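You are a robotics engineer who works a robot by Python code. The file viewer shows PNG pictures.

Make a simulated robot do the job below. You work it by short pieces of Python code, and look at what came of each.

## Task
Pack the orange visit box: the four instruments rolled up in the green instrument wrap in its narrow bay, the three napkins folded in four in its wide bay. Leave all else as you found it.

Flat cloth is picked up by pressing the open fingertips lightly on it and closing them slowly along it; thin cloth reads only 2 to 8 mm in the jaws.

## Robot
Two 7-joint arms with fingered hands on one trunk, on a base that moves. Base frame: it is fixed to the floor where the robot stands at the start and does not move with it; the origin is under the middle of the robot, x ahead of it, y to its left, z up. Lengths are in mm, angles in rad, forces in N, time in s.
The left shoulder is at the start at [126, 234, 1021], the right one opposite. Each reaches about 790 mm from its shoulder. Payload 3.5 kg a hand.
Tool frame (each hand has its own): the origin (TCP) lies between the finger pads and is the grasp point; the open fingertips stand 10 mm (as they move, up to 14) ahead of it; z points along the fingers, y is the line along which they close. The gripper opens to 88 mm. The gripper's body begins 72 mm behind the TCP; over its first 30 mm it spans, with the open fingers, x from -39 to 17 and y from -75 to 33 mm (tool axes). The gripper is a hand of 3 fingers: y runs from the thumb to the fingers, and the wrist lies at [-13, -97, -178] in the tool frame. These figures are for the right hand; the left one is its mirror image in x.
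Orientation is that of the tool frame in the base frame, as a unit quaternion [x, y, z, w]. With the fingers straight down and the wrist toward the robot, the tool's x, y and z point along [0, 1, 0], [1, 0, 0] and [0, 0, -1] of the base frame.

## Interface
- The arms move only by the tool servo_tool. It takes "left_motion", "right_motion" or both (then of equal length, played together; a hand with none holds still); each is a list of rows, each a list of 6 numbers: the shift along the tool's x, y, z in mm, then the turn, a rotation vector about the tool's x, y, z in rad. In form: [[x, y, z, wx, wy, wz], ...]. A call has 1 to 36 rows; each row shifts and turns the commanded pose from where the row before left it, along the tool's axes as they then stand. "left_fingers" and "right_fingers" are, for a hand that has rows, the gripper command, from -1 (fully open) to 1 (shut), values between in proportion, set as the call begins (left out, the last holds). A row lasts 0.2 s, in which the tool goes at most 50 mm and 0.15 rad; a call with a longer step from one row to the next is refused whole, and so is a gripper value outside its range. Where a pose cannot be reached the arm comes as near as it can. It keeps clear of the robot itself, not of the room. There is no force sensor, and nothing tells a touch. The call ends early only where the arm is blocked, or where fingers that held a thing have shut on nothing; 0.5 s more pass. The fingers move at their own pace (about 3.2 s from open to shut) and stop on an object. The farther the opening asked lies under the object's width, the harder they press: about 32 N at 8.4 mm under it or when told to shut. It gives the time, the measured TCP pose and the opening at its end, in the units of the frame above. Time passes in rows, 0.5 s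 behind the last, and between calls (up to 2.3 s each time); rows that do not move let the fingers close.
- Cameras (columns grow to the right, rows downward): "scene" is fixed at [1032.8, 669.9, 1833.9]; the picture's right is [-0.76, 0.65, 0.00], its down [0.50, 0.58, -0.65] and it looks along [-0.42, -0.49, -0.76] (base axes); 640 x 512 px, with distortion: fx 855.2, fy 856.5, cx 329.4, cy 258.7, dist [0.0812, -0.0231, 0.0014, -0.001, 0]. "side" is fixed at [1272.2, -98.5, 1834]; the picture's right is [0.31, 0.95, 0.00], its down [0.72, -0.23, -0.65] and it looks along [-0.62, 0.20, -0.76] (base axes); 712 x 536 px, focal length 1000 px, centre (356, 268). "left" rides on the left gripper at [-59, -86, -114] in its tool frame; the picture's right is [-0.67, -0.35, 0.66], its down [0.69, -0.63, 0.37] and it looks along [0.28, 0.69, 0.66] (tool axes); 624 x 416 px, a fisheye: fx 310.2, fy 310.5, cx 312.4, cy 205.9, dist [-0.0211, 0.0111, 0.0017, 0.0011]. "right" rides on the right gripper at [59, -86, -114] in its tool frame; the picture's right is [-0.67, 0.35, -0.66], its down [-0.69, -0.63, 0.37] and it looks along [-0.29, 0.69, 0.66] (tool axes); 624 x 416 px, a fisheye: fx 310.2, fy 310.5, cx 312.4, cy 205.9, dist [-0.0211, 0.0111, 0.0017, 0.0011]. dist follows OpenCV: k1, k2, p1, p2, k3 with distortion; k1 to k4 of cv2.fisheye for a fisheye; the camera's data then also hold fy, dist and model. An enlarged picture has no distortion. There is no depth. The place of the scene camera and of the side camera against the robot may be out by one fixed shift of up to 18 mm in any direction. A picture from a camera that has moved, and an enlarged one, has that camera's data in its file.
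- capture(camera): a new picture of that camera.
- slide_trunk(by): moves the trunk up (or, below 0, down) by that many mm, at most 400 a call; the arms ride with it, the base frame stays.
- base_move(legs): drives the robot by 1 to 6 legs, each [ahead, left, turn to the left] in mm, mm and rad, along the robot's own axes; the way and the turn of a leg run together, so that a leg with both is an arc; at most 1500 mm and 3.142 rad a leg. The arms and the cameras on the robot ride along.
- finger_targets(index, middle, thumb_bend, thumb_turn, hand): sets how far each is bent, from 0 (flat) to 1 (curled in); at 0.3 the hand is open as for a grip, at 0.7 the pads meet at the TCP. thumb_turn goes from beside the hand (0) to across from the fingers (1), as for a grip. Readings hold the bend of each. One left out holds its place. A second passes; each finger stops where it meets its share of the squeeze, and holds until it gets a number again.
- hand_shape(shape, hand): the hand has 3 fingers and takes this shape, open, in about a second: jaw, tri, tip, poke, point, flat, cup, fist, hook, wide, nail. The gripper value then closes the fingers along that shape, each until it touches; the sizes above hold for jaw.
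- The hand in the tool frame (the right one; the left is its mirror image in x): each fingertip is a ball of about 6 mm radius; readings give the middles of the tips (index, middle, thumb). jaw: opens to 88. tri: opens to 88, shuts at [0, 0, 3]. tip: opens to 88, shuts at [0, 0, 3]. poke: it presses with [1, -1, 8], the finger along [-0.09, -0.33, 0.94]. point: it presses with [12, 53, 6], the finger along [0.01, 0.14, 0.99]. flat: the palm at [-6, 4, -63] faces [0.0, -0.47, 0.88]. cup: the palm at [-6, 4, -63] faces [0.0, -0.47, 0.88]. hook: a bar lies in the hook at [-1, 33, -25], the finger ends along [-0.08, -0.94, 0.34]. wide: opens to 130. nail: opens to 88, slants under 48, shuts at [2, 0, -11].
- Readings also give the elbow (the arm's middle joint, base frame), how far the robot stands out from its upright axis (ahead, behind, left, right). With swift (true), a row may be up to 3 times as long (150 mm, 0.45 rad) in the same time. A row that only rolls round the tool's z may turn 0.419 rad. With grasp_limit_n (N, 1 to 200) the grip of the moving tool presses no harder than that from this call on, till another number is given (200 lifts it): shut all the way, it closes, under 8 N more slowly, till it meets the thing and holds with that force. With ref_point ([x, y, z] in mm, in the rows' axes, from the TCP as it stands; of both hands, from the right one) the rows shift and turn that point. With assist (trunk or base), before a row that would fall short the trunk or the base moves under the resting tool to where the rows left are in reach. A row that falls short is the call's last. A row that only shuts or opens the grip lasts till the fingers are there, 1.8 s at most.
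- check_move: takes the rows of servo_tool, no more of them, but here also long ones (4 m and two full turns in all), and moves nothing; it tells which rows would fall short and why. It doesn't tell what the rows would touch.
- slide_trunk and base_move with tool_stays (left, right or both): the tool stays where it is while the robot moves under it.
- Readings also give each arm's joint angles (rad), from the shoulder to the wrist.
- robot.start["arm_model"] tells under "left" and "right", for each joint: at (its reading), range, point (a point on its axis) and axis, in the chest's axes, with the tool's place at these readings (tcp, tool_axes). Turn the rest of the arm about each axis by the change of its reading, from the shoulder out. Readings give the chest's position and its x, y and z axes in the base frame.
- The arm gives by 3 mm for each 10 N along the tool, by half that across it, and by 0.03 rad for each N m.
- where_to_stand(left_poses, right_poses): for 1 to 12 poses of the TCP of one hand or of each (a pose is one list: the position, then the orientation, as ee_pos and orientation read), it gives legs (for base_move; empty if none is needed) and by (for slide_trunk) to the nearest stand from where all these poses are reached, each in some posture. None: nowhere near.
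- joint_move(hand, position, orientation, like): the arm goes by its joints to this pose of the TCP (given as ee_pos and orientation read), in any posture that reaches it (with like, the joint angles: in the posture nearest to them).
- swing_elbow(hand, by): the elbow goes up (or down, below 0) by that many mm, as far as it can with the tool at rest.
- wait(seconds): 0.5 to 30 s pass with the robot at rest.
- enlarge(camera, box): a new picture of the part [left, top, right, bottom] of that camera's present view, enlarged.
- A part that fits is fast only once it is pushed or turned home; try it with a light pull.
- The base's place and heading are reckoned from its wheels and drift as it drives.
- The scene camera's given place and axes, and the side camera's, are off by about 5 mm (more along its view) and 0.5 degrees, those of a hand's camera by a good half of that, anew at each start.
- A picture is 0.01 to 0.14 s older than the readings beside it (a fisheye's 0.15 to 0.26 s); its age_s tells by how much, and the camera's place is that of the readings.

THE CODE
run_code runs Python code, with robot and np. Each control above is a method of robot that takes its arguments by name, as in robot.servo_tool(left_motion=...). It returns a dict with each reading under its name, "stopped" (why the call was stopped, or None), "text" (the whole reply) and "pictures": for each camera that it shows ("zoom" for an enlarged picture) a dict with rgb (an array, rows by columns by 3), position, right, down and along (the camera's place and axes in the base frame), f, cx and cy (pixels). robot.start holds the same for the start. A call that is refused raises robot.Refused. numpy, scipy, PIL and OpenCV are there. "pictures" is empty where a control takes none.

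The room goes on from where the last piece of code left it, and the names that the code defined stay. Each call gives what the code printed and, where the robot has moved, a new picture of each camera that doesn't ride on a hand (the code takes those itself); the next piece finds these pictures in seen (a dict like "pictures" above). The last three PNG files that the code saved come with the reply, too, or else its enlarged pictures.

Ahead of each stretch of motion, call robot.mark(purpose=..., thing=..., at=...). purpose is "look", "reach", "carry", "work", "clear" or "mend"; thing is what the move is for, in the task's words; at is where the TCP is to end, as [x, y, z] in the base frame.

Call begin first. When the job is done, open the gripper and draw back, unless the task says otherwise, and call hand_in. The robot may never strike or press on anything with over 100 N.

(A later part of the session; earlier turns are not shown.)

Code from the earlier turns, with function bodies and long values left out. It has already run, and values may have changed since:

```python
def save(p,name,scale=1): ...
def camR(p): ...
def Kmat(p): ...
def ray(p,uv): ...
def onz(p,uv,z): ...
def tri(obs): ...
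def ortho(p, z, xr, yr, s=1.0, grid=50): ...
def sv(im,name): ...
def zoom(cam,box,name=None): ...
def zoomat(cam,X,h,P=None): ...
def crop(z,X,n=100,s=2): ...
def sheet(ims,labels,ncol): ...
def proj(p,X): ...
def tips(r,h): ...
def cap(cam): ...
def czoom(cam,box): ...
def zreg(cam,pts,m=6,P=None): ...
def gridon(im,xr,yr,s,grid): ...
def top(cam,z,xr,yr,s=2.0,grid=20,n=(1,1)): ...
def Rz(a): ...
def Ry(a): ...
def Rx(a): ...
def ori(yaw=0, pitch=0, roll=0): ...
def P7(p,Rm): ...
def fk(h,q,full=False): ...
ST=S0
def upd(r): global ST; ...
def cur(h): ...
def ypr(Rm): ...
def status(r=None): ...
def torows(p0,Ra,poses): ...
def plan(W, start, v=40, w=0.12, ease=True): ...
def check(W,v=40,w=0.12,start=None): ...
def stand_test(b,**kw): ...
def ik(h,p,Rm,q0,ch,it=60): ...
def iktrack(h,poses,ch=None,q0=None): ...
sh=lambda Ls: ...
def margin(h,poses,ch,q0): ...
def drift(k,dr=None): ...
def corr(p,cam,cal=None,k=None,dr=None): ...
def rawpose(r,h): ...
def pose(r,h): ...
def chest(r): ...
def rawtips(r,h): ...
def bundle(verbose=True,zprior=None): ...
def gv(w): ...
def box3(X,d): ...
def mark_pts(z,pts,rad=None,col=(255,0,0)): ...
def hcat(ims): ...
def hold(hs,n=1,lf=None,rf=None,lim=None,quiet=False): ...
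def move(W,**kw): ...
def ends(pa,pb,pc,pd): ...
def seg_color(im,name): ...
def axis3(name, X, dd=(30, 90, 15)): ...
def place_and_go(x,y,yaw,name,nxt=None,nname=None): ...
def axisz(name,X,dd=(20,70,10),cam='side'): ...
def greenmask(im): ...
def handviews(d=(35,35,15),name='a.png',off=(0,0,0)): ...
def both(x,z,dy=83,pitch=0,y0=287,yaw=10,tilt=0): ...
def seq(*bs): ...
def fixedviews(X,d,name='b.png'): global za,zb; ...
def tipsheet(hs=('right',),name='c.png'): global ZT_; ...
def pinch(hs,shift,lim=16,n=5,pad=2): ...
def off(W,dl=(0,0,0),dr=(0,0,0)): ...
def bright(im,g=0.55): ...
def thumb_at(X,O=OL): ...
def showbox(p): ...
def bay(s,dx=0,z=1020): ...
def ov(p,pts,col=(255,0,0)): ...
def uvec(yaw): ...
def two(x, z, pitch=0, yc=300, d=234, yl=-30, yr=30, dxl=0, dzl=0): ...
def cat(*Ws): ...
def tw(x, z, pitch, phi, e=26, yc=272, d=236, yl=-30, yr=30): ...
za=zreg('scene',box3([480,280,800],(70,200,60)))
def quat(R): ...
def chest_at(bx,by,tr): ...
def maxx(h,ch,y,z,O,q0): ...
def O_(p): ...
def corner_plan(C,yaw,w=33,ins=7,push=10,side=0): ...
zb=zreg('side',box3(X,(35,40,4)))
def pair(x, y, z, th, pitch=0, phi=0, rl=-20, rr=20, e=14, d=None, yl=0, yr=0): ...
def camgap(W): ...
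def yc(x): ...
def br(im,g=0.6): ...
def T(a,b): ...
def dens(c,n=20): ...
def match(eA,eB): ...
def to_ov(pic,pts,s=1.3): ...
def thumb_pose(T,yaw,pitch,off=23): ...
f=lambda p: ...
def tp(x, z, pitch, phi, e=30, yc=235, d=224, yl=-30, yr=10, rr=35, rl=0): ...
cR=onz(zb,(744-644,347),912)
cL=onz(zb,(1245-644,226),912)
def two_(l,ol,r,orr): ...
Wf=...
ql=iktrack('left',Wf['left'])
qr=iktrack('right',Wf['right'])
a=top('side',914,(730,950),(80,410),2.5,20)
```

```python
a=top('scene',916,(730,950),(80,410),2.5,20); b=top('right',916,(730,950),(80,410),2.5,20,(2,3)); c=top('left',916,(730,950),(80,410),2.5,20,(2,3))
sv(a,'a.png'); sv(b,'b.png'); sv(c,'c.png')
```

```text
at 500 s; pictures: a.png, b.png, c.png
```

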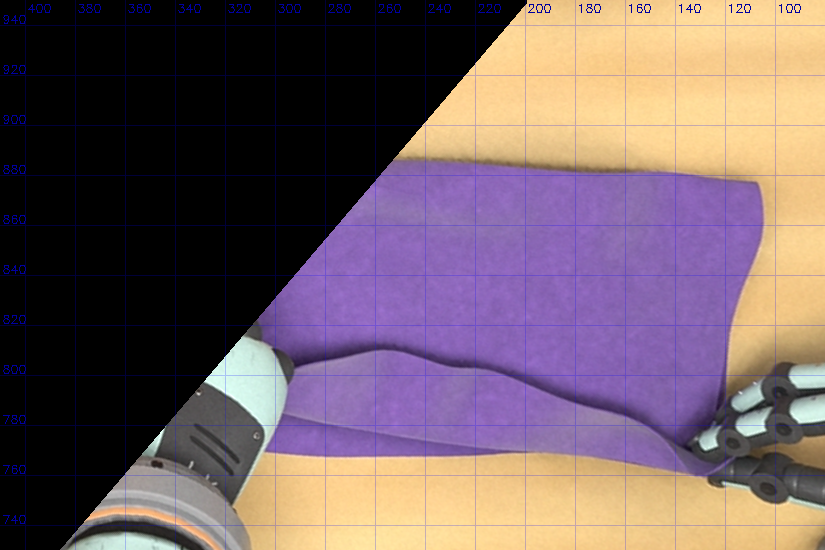

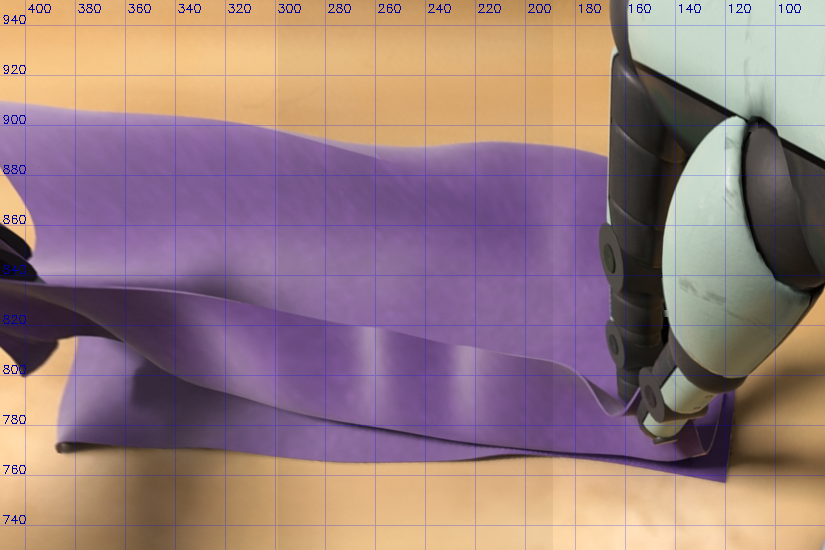

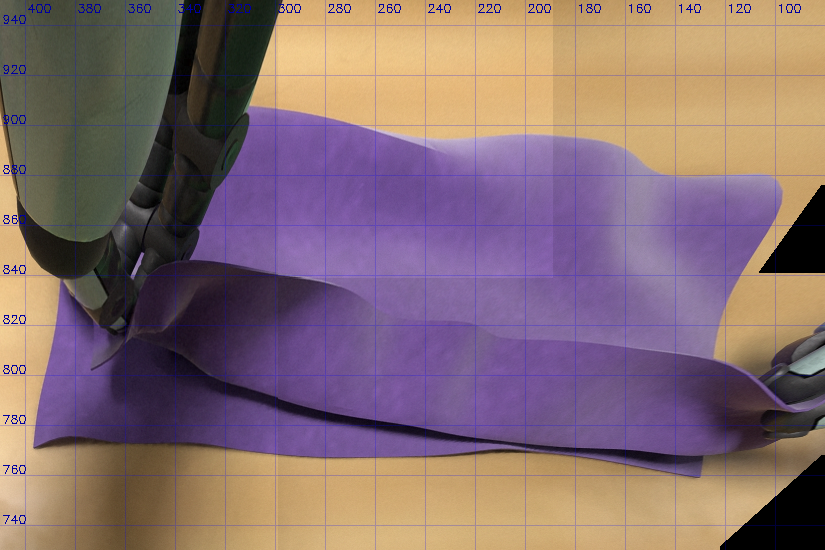

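```python
Wm=cat(two_((852,356,975),ori(-34,-1,0),(828,131,988),ori(16,-2,37)),
       two_((893,353,1015),ori(-32,-4,2),(878,128,1042),ori(13,-4,35)),
       two_((915,352,1006),ori(-31,-5,2),(903,127,1033),ori(12,-5,35)))
Wn=cat(two_((872,356,975),ori(-33,-3,1),(850,130,992),ori(15,-5,36)),
       two_((846,358,950),ori(-36,-1,0),(815,133,958),ori(18,-7,37)),
       two_((828,359,933),ori(-38,0,0),(790,135,935),ori(18,-9,38)))
move(cat(Wm,Wn),chk=True,usecmd=True)
robot.mark(purpose="mend", thing="purple napkin (first fold, even up the layers)", at=[915,352,1006])
move(Wm,v=25,usecmd=True)
fixedviews((850,255,950),(90,160,50))
a=top('side',912,(730,950),(80,410),2.5,20); sv(a,'t.png')
```

```text
9 rows; every row is in reach
left fingertips at the last pose, as now bent (base frame): [[827.0, 352.0, 932.0], [835.0, 363.0, 931.0], [821.0, 362.0, 933.0]]
right fingertips at the last pose, as now bent (base frame): [[790.0, 143.0, 936.0], [790.0, 133.0, 927.0], [781.0, 137.0, 933.0]]
left 8 rows -> [915.6, 351.6, 1007.0] [-31.2, -5.0, 2.4] err [0.6, -0.4, 1.0] w 5.4 bend [0.7, 0.71, 0.67, 1.0] elb [640.0, 644.0, 1182.0]
right 8 rows -> [902.6, 124.5, 1033.6] [11.8, -5.0, 34.9] err [-0.4, -2.5, 0.6] w 0.0 bend [0.67, 0.7, 0.32, 1.0] elb [636.0, -234.0, 1182.0]
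["left joints allow a turn about the tool's z of: [2.094, -1.571]", "right joints allow a turn about the tool's z of: [3.142, -0.175]"]
at 506 s; pictures: scene, side, b.png, t.png
```

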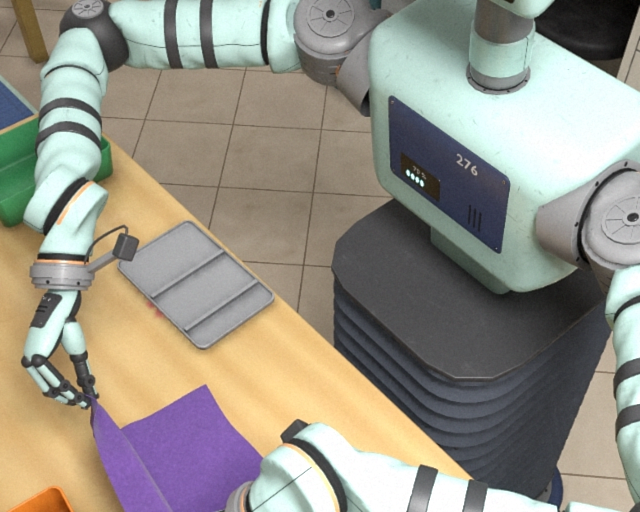

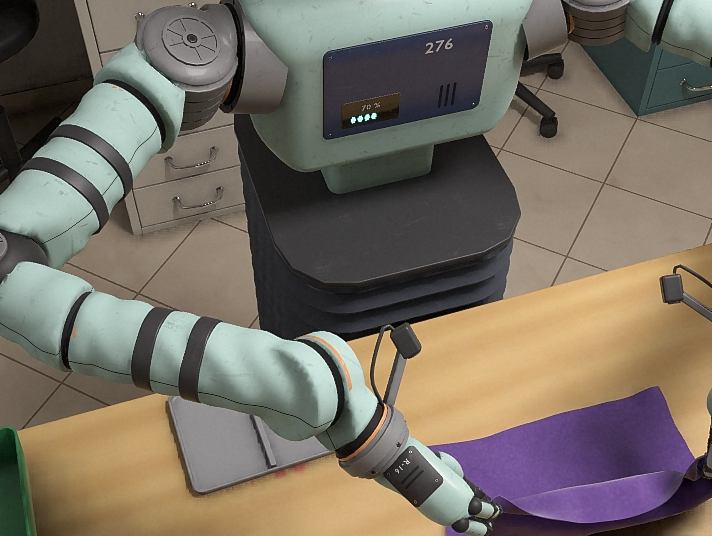

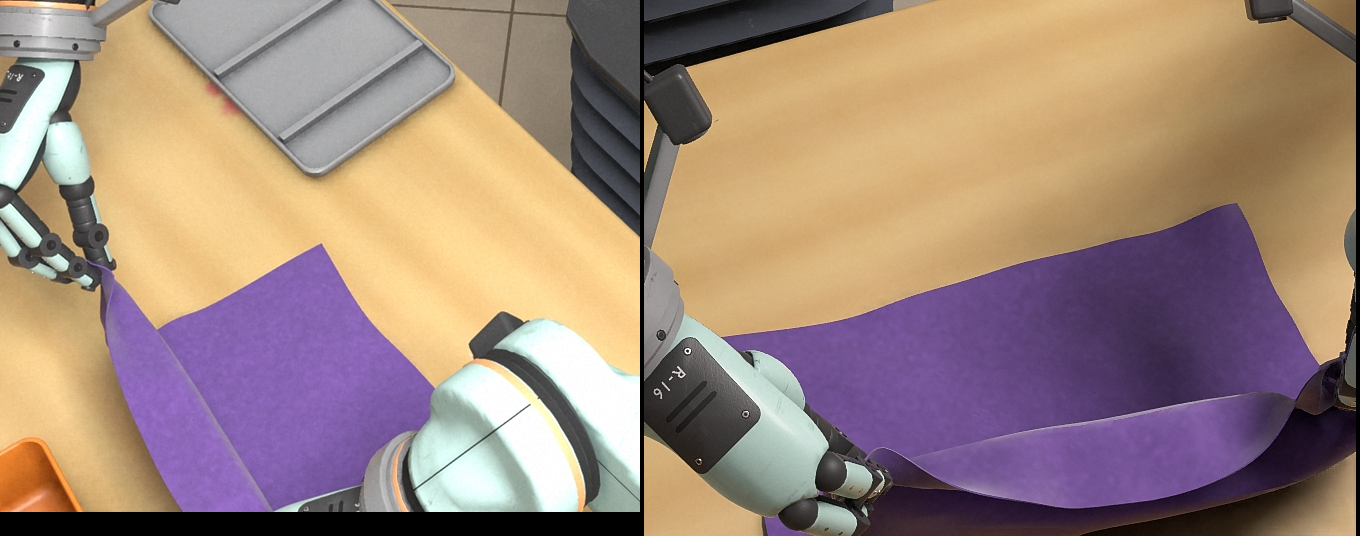

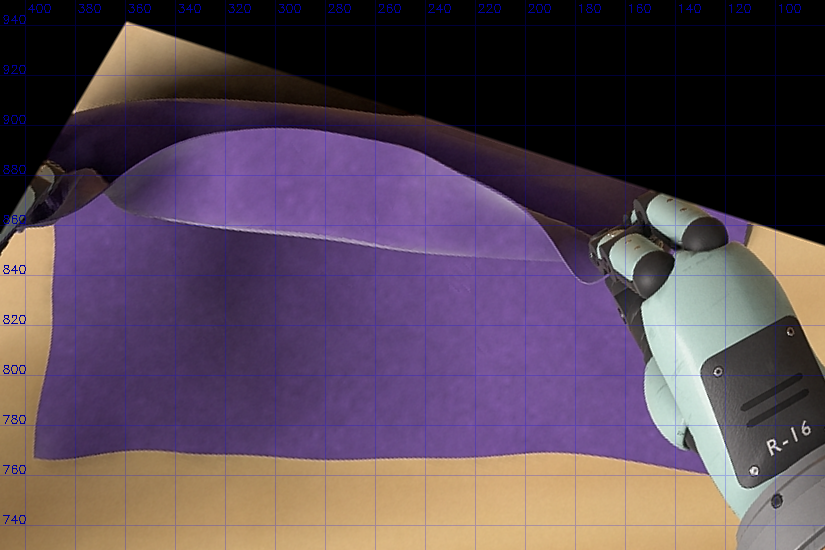

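```python
robot.mark(purpose="work", thing="purple napkin (first fold)", at=[828,359,933])
move(Wn,v=20,usecmd=True)
fixedviews((830,255,925),(90,160,20))
a=top('scene',916,(730,950),(80,410),2.5,20); sv(a,'a.png')
a=top('side',916,(730,950),(80,410),2.5,20); sv(a,'t.png')
```

```text
left 9 rows -> [828.7, 358.0, 933.9] [-38.0, 0.1, 0.1] err [0.7, -1.0, 0.9] w 5.4 bend [0.7, 0.71, 0.67, 1.0] elb [609.0, 673.0, 1160.0]
right 9 rows -> [789.4, 132.6, 935.4] [17.9, -8.6, 38.1] err [-0.6, -2.4, 0.4] w 0.0 bend [0.67, 0.7, 0.32, 1.0] elb [580.0, -268.0, 1101.0]
["left joints allow a turn about the tool's z of: [2.269, -1.396]", "right joints allow a turn about the tool's z of: [6.283, -3.142]"]
at 511 s; pictures: scene, side, b.png, a.png, t.png
```

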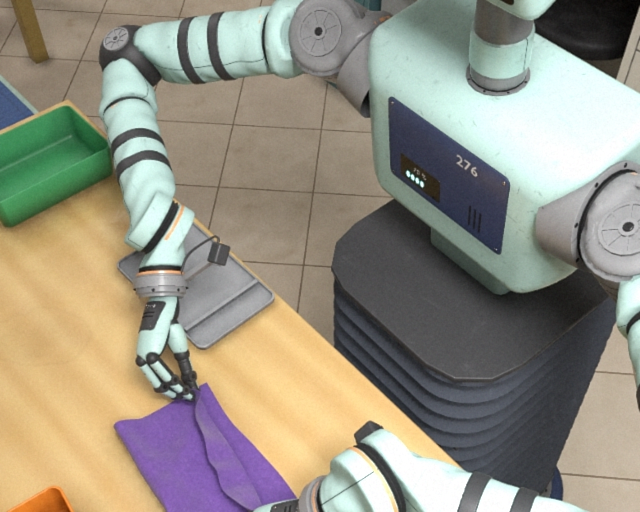

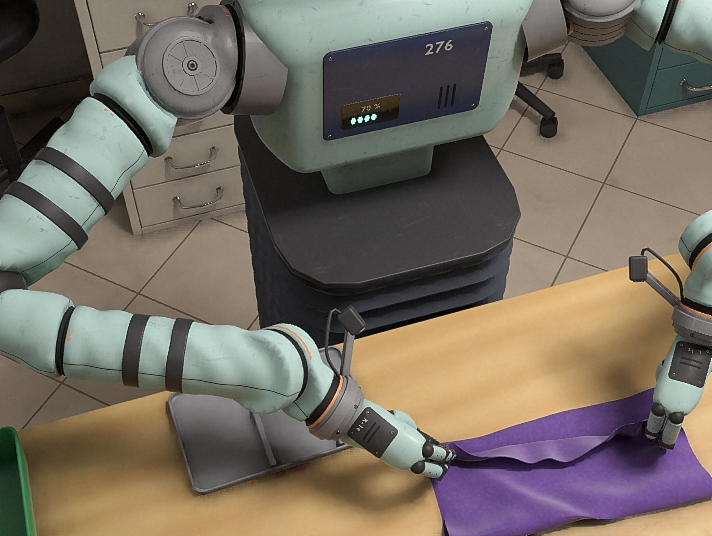

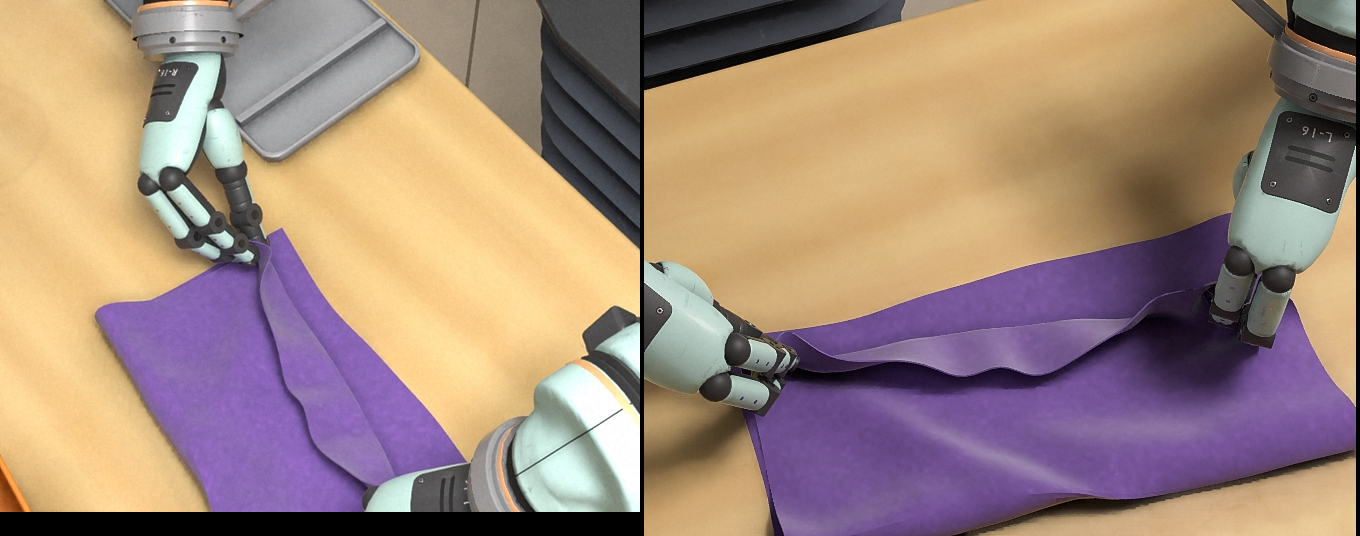

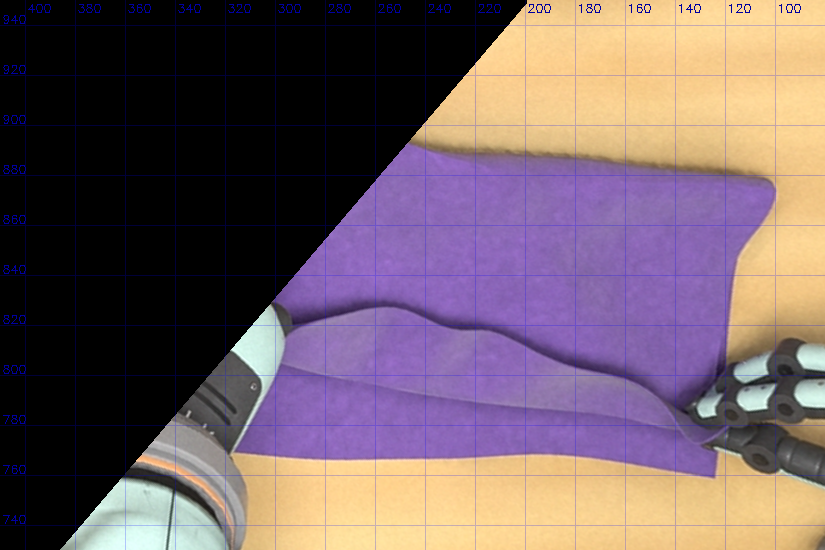

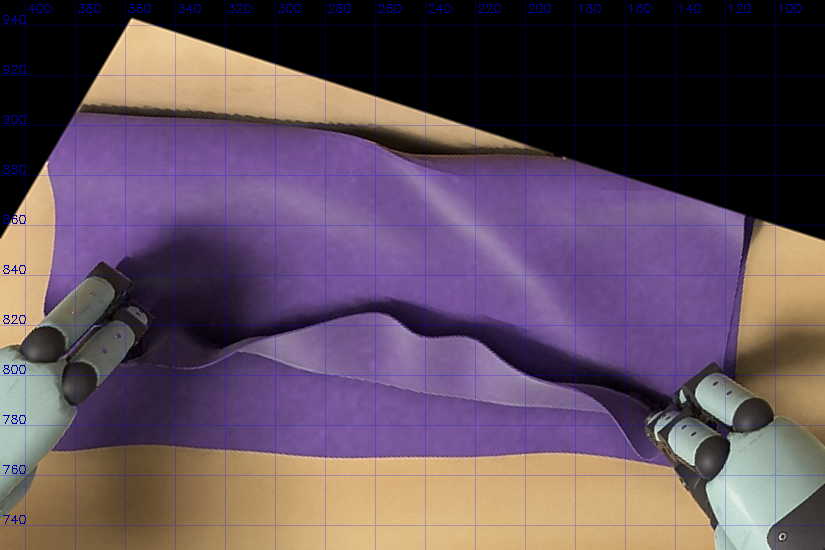

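```python
W=two_((823,359,926),ori(-38,0,0),(779,135,929),ori(18,-10,38))
move(W,v=10,usecmd=True)
robot.mark(purpose="clear", thing="purple napkin", at=[830,355,960])
hold(['left','right'],1,lf=gv(26),rf=gv(30),lim=20)
fixedviews((830,255,925),(90,160,20),'a.png')
W=cat(two_((824,359,945),ori(-38,0,0),(776,131,948),ori(16,-8,36)),two_((830,355,962),ori(-42,0,0),(780,130,965),ori(10,-5,30)))
move(W,v=20,usecmd=True)
fixedviews((830,255,925),(90,160,20))
a=top('side',916,(730,950),(80,410),2.5,20); sv(a,'t.png')
```

```text
left 2 rows -> [823.7, 358.2, 926.5] [-38.0, 0.1, 0.1] err [0.7, -0.8, 0.5] w 5.4 bend [0.7, 0.71, 0.67, 1.0] elb [607.0, 674.0, 1156.0]
right 2 rows -> [778.6, 133.0, 929.4] [17.9, -10.0, 38.1] err [-0.4, -2.0, 0.4] w 0.0 bend [0.67, 0.7, 0.32, 1.0] elb [570.0, -270.0, 1089.0]
["left joints allow a turn about the tool's z of: [4.712, -1.396]", "right joints allow a turn about the tool's z of: [6.283, -3.142]"]
left grip [823.7, 358.2, 926.6] w 25.8 bend [0.58, 0.58, 0.59, 1.0] tips [[-4.8, 19.3, 2.8], [9.3, 19.4, 2.6], [0.4, -18.5, 1.5]] t 515.1 None
right grip [778.5, 133.1, 929.2] w 30.3 bend [0.56, 0.56, 0.56, 1.0] tips [[4.0, 21.6, 3.3], [-8.6, 21.1, 3.2], [-0.2, -22.8, 2.6]] t 515.1 None
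left 4 rows -> [830.6, 354.1, 962.7] [-41.8, 0.2, 0.1] err [0.6, -0.9, 0.7] w 25.8 bend [0.58, 0.58, 0.58, 1.0] elb [611.0, 672.0, 1177.0]
right 4 rows -> [779.8, 127.7, 965.4] [9.9, -4.8, 30.0] err [-0.2, -2.3, 0.4] w 30.3 bend [0.57, 0.56, 0.56, 1.0] elb [595.0, -262.0, 1119.0]
["left joints allow a turn about the tool's z of: [1.92, -1.396]", "right joints allow a turn about the tool's z of: [5.934, -0.698]"]
at 516 s; pictures: scene, side, a.png, b.png, t.png
```

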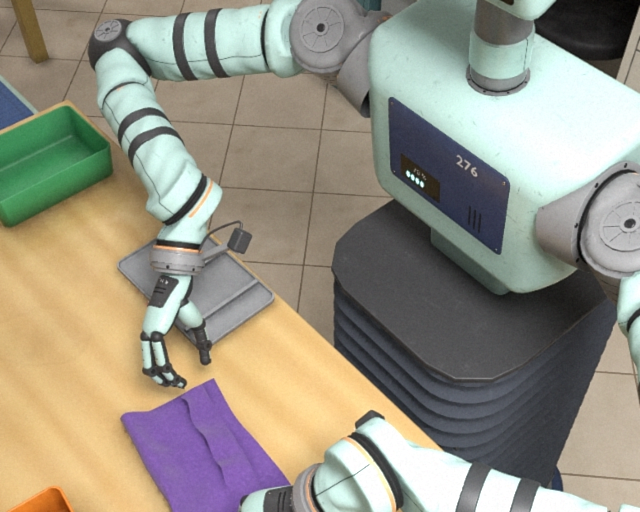

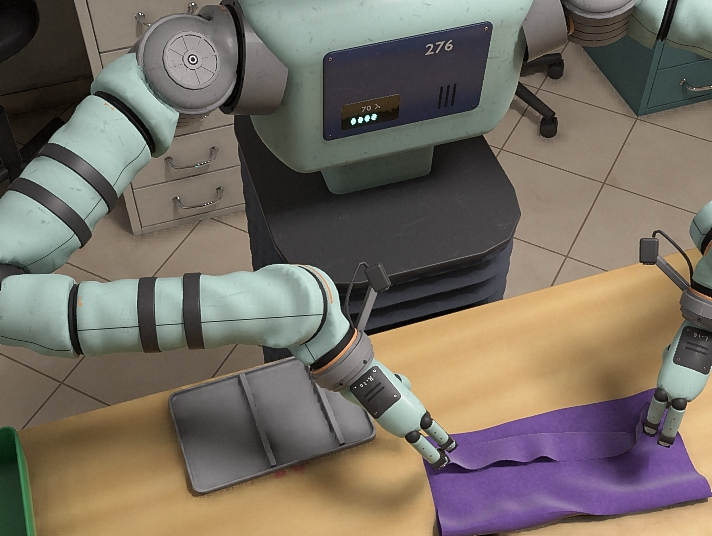

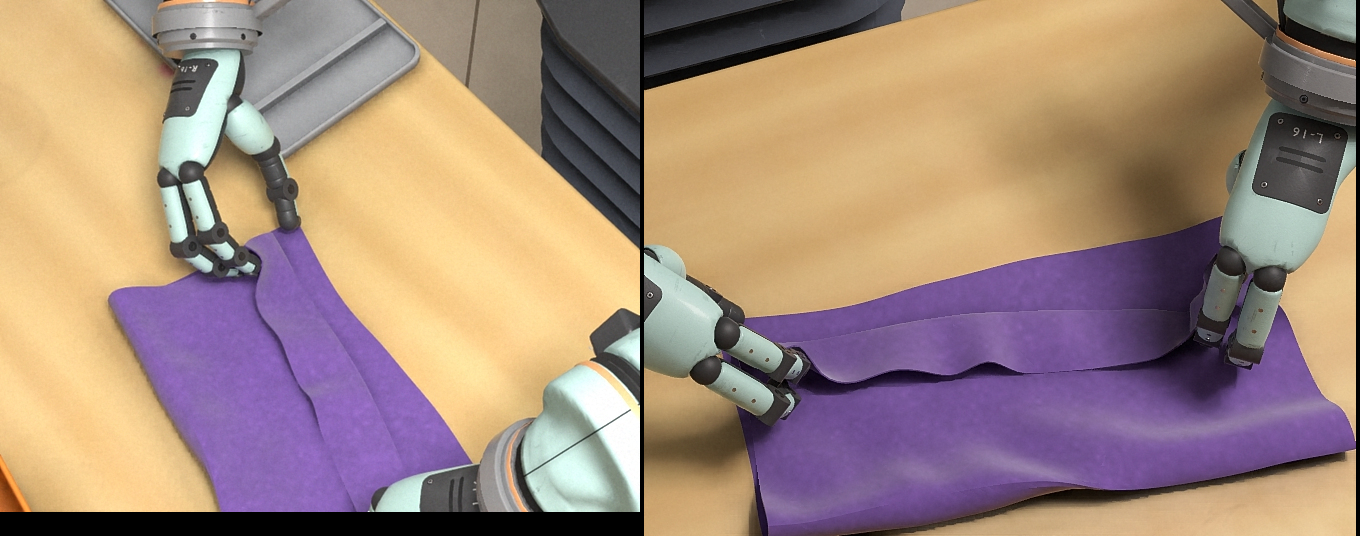

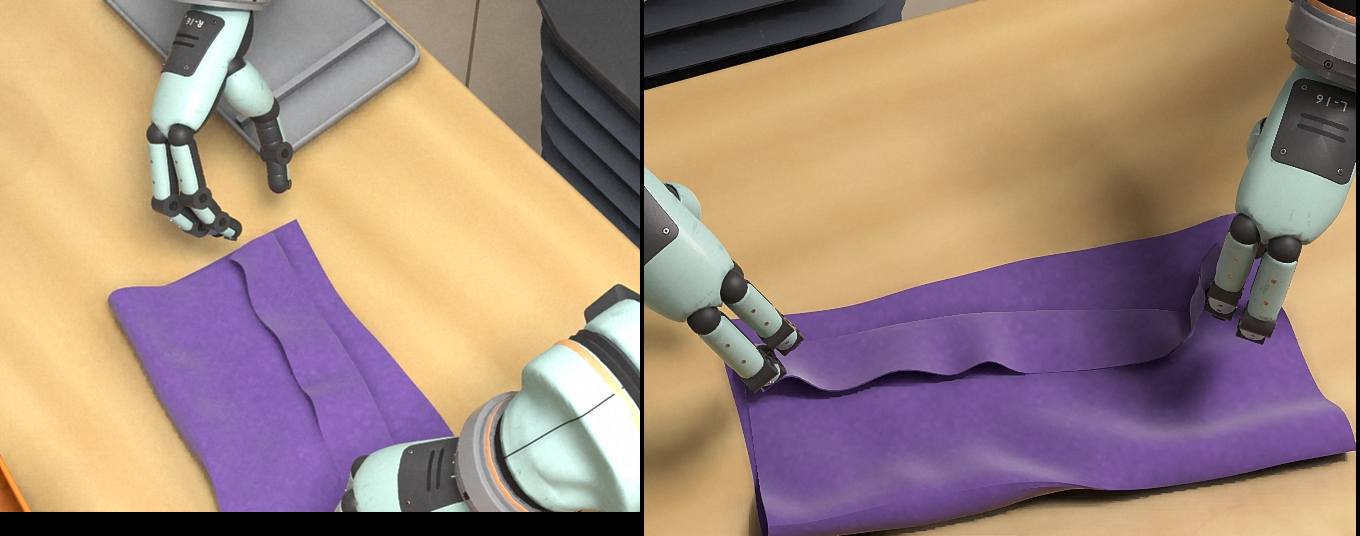

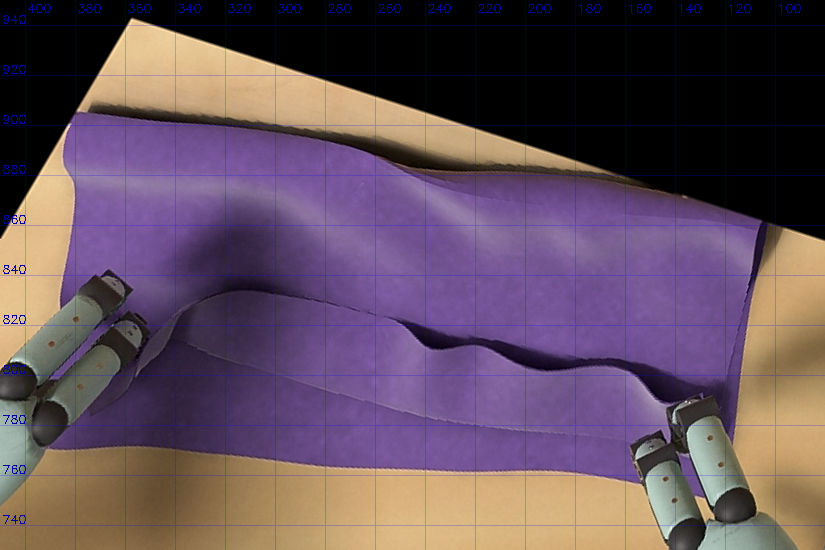

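```python
X=(800,235,920)
zs=zreg('side',box3(X,(40,90,8))); zc=zreg('scene',box3(X,(40,90,8)))
sv(hcat([br(zc['rgb'],.8),br(zs['rgb'],.8)]),'a.png')
b=top('right',916,(730,900),(100,410),2.6,20,(2,3)); c=top('left',916,(730,900),(100,410),2.6,20,(2,3))
sv(br(b,.8),'b.png'); sv(br(c,.8),'c.png')
```

```text
at 516 s; pictures: a.png, b.png, c.png
```

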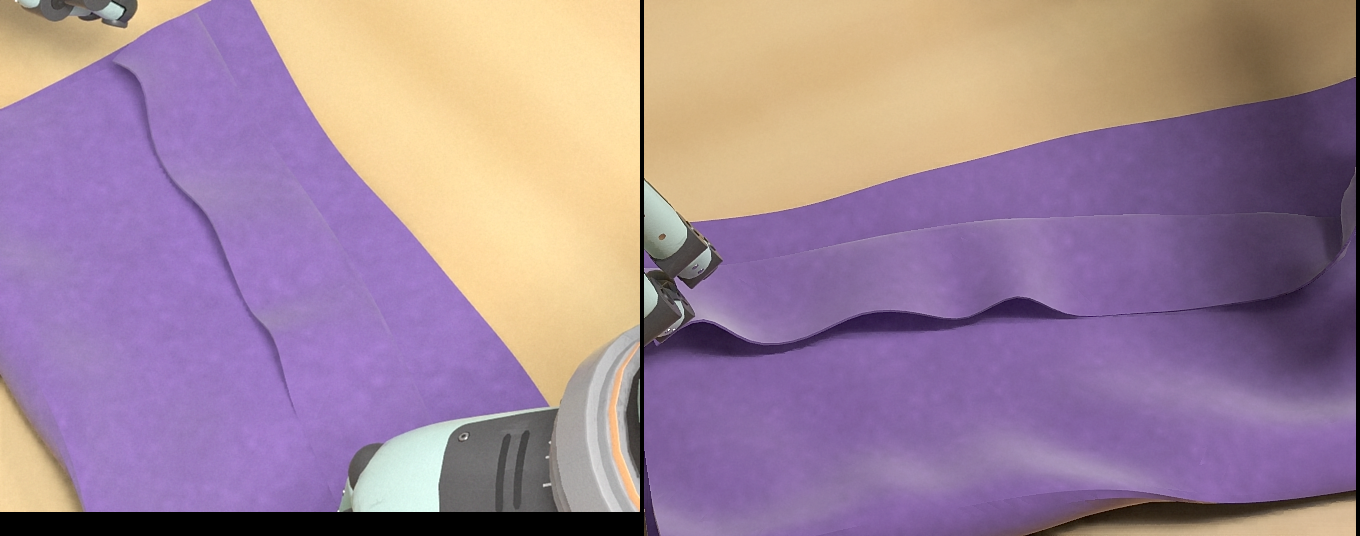

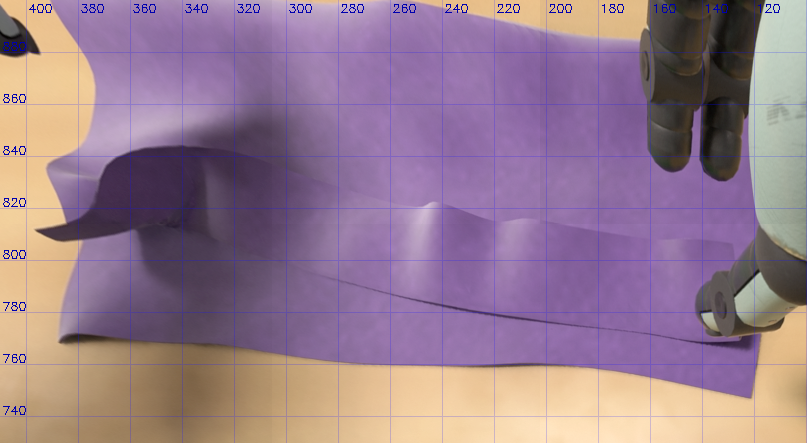

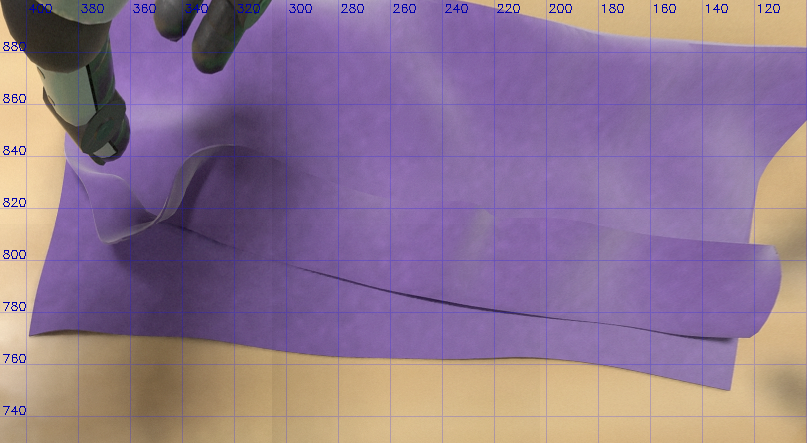

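```python
def fing(F,h,yaw,pitch=4,roll=0,off=31):
    O=ori(yaw,pitch,roll); t=np.array([2 if h=='left' else -2,off,3.]); return (np.array(F,float)-O@t,O)
Wa=dict(left=[fing((853,335,945),'left',-36,3),fing((851,333,922),'left',-35,4)],right=[fing((815,146,947),'right',6,2,12),fing((816,150,922.5),'right',4,4,4)])
Ws=dict(left=[fing((803,306,922),'left',-35,4),fing((762,280,922.5),'left',-35,5)],right=[fing((779,175,922.5),'right',2,4,3),fing((742,198,922.5),'right',0,6,3)])
print(camgap(cat(Wa,Ws))); move(cat(Wa,Ws),chk=True)
for h in Wa: iktrack(h,cat(Wa,Ws)[h])
```

```text
[(184, 335), (152, 296), (93, 236), (39, 181)]
8 rows; every row is in reach
left fingertips at the last pose, as now bent (base frame): [[745.0, 282.0, 923.0], [753.0, 294.0, 923.0], [717.0, 308.0, 927.0]]
right fingertips at the last pose, as now bent (base frame): [[728.0, 207.0, 923.0], [728.0, 193.0, 923.0], [686.0, 202.0, 928.0]]
left [827.0, 351.0, 950.0] [-36.0, 3.0, -0.0] [1.23, 1.16, -1.19, 2.06, 1.41, -1.12, 0.96] err 0.0 elb [623.0, 661.0, 1168.0]
left [825.0, 349.0, 927.0] [-35.0, 4.0, 0.0] [1.18, 1.12, -1.2, 2.04, 1.35, -1.14, 1.0] err 0.0 elb [626.0, 657.0, 1152.0]
left [777.0, 322.0, 927.0] [-35.0, 4.0, 0.0] [1.16, 1.09, -1.2, 2.21, 1.26, -1.27, 1.23] err 0.0 elb [628.0, 653.0, 1144.0]
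left [736.0, 296.0, 928.0] [-35.0, 5.0, 0.0] [1.16, 1.02, -1.21, 2.33, 1.25, -1.44, 1.44] err 0.0 elb [640.0, 637.0, 1132.0]
right [784.0, 144.0, 951.0] [6.0, 2.0, 12.0] [1.71, 0.96, -1.73, 2.23, -2.69, 1.2, -1.55] err 0.0 elb [678.0, -175.0, 1246.0]
right [785.0, 150.0, 928.0] [4.0, 4.0, 4.0] [1.9, 0.77, -1.96, 2.14, -2.6, 1.18, -1.43] err 0.0 elb [696.0, -112.0, 1282.0]
right [748.0, 176.0, 928.0] [2.0, 4.0, 3.0] [2.03, 0.61, -2.03, 2.2, -2.58, 1.23, -1.21] err 0.0 elb [699.0, -56.0, 1308.0]
right [711.0, 200.0, 929.0] [-0.0, 6.0, 3.0] [2.12, 0.48, -2.02, 2.23, -2.49, 1.24, -1.06] err 0.0 elb [694.0, -11.0, 1324.0]
at 516 s; pictures: scene, side
```

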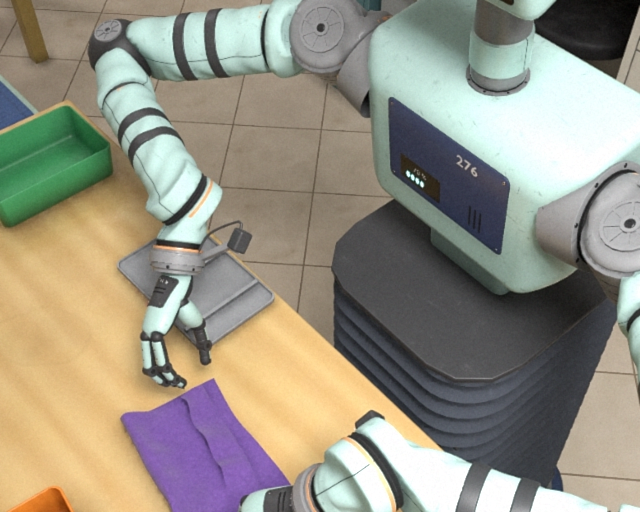

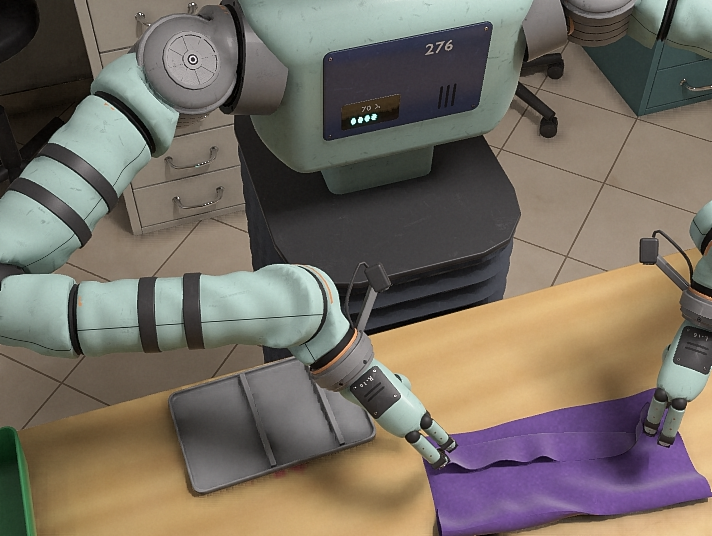

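```python
Wa=dict(left=[fing((856,333,948),'left',-38,3,0,38),fing((852,332,922),'left',-38,4,0,38)],right=[fing((815,146,947),'right',6,2,12,33),fing((817,150,922.7),'right',4,4,6,33)])
Ws=dict(left=[fing((805,308,922),'left',-40,4,0,38),fing((764,292,922.5),'left',-42,5,0,38)],right=[fing((779,172,922.7),'right',3,4,6,33),fing((742,188,922.7),'right',3,6,6,33)])
print(camgap(cat(Wa,Ws))); move(cat(Wa,Ws),chk=True)
robot.mark(purpose="mend", thing="purple napkin (brush the turned-back hem open)", at=Wa['left'][-1][0].round().tolist())
move(Wa,v=18,lf=gv(63),rf=gv(54),lim=20,pad=2)
print(np.round(tips(ST,'left'),1),np.round(tips(ST,'right'),1))
fixedviews((810,255,925),(80,150,20))
```

```text
[(190, 341), (166, 310), (122, 265), (92, 233)]
8 rows; every row is in reach
left fingertips at the last pose, as now bent (base frame): [[742.0, 301.0, 924.0], [751.0, 311.0, 924.0], [717.0, 330.0, 928.0]]
right fingertips at the last pose, as now bent (base frame): [[726.0, 196.0, 924.0], [727.0, 182.0, 923.0], [684.0, 189.0, 929.0]]
left 8 rows -> [821.0, 353.5, 927.7] [-38.1, 3.6, -0.0] err [-0.0, -0.1, 0.1] w 61.5 bend [0.42, 0.42, 0.42, 0.99] elb [617.0, 665.0, 1161.0]
right 8 rows -> [784.5, 150.2, 927.8] [4.1, 3.6, 6.1] err [0.3, 0.8, -0.4] w 52.7 bend [0.45, 0.46, 0.47, 1.0] elb [679.0, -170.0, 1157.0]
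["left joints allow a turn about the tool's z of: [2.094, -1.396]", "right joints allow a turn about the tool's z of: [5.585, -1.047]"]
[[846.4 326.  922.3]
 [855.7 337.9 922.7]
 [790.7 376.9 928.7]] [[816.6 157.5 923.4]
 [817.1 143.9 921.7]
 [751.2 148.1 927.9]]
at 518 s; pictures: scene, side, b.png
```

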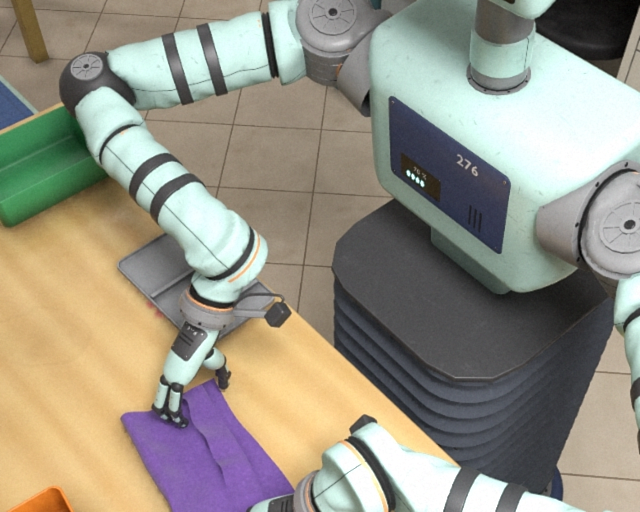

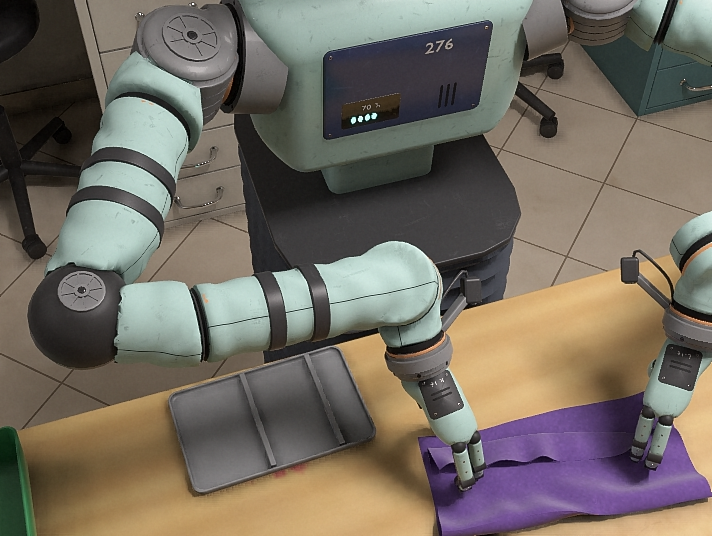

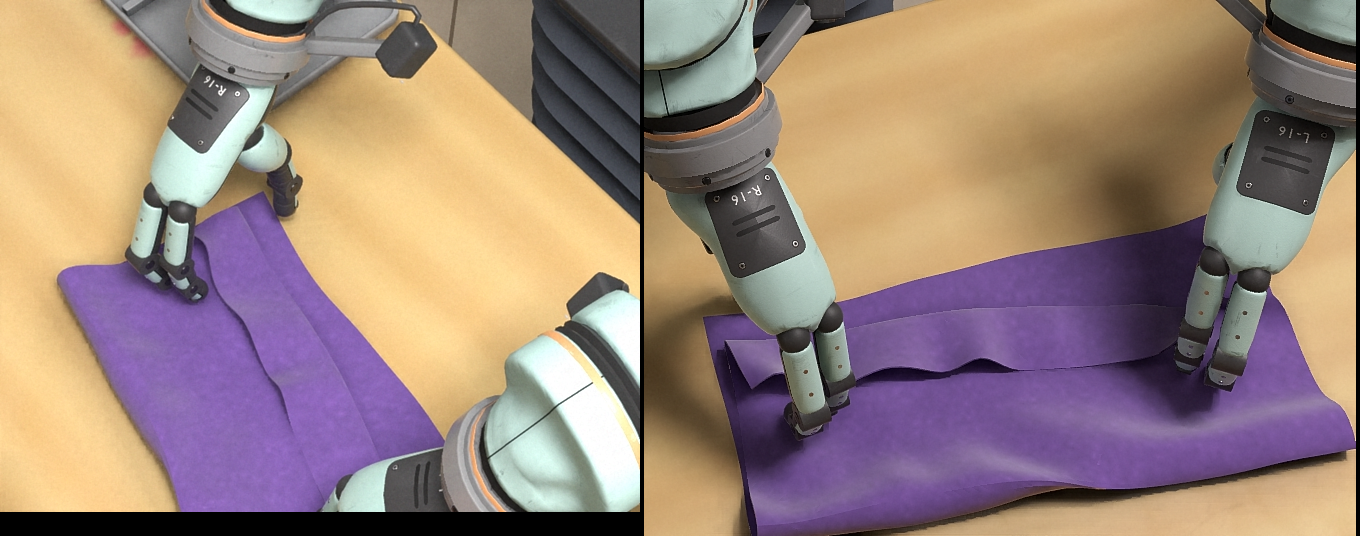

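```python
robot.mark(purpose="mend", thing="purple napkin (brush the turned-back hem open)", at=Ws['left'][-1][0].round().tolist())
move({h:Ws[h][:1] for h in Ws},v=12,usecmd=True)
fixedviews((810,255,925),(80,150,20))
sv(hcat([cap('left')['rgb'],cap('right')['rgb']]),'h.png')
```

```text
left 6 rows -> [774.9, 331.4, 927.6] [-40.0, 3.6, 0.2] err [0.1, 0.7, -0.0] w 61.5 bend [0.42, 0.42, 0.42, 0.99] elb [617.0, 665.0, 1157.0]
right 6 rows -> [746.5, 172.2, 928.3] [3.1, 3.7, 6.0] err [0.3, 0.2, 0.1] w 52.7 bend [0.45, 0.46, 0.47, 1.0] elb [697.0, -135.0, 1193.0]
["left joints allow a turn about the tool's z of: [2.269, -1.222]", "right joints allow a turn about the tool's z of: [5.411, -1.222]"]
at 520 s; pictures: scene, side, b.png, h.png
```

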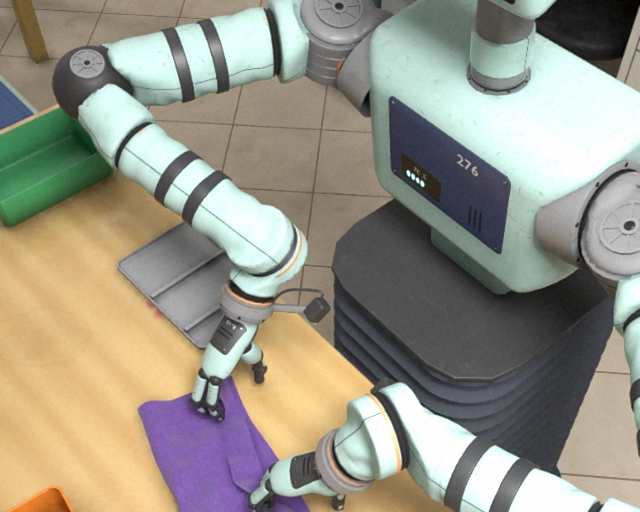

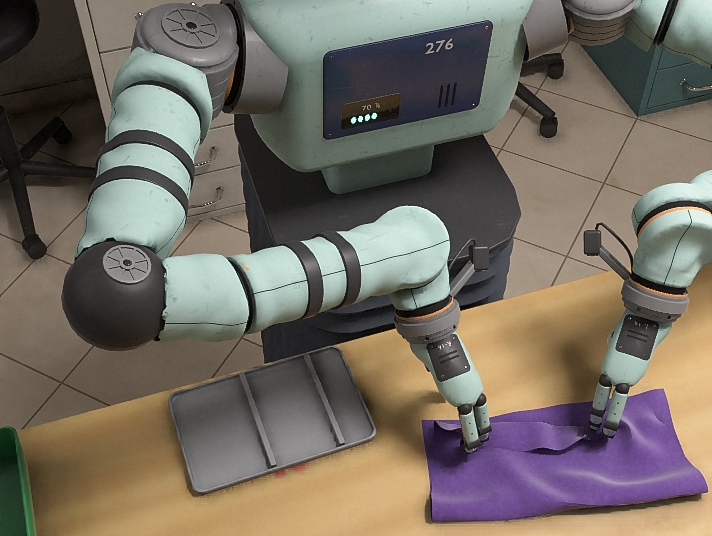

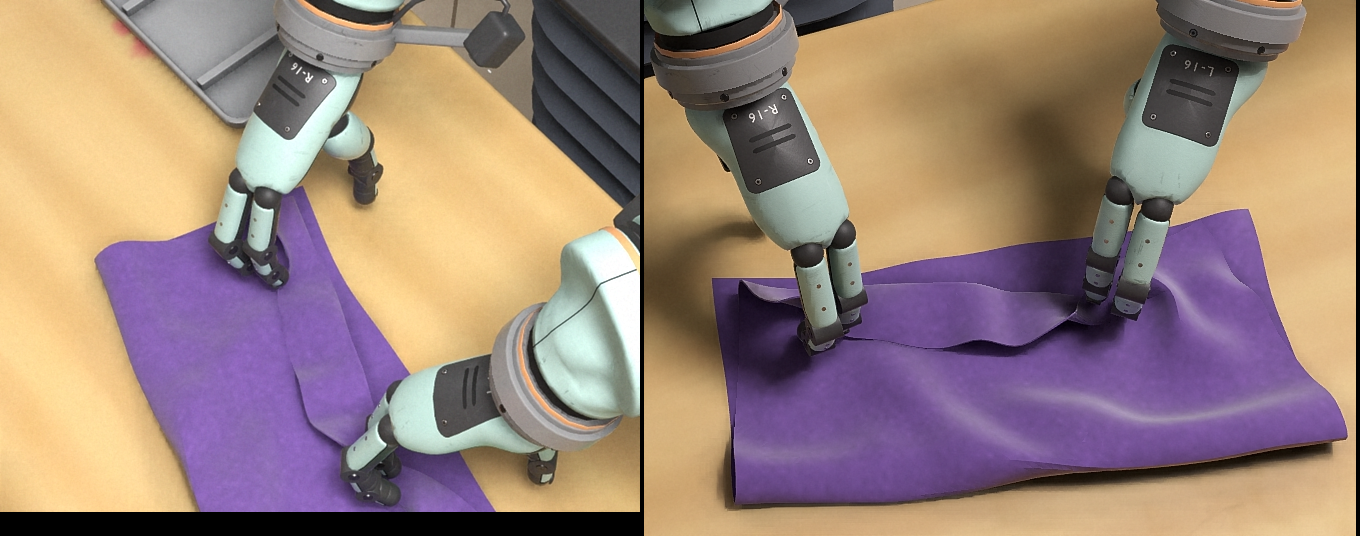

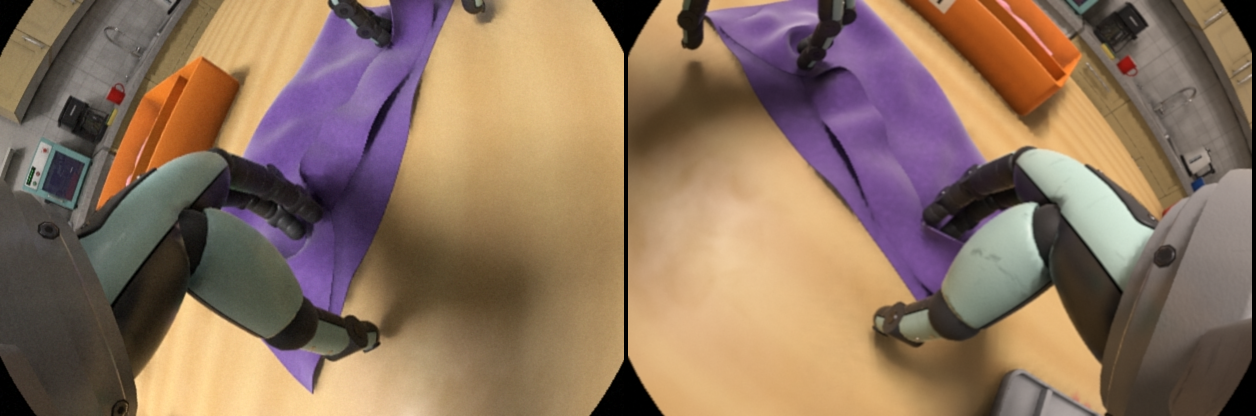

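```python
a=top('side',916,(700,930),(90,420),2.5,20); sv(br(a,.8),'t.png')
X=(790,290,922)
sv(hcat([br(zreg('right',box3(X,(35,45,8)))['rgb'],.7),br(zreg('side',box3(X,(35,45,8)))['rgb'],.7)]),'a.png')
X=(770,165,922)
sv(hcat([br(zreg('left',box3(X,(35,45,8)))['rgb'],.7),br(zreg('scene',box3(X,(35,45,8)))['rgb'],.7)]),'b.png')
print(np.round(tips(ST,'left'),1),np.round(tips(ST,'right'),1))
```

```text
[[799.4 303.1 922.2]
 [809.1 314.6 922.6]
 [745.4 355.8 928.6]] [[778.7 178.9 923.8]
 [779.  165.3 922.2]
 [713.2 170.7 928.4]]
at 520 s; pictures: t.png, a.png, b.png
```

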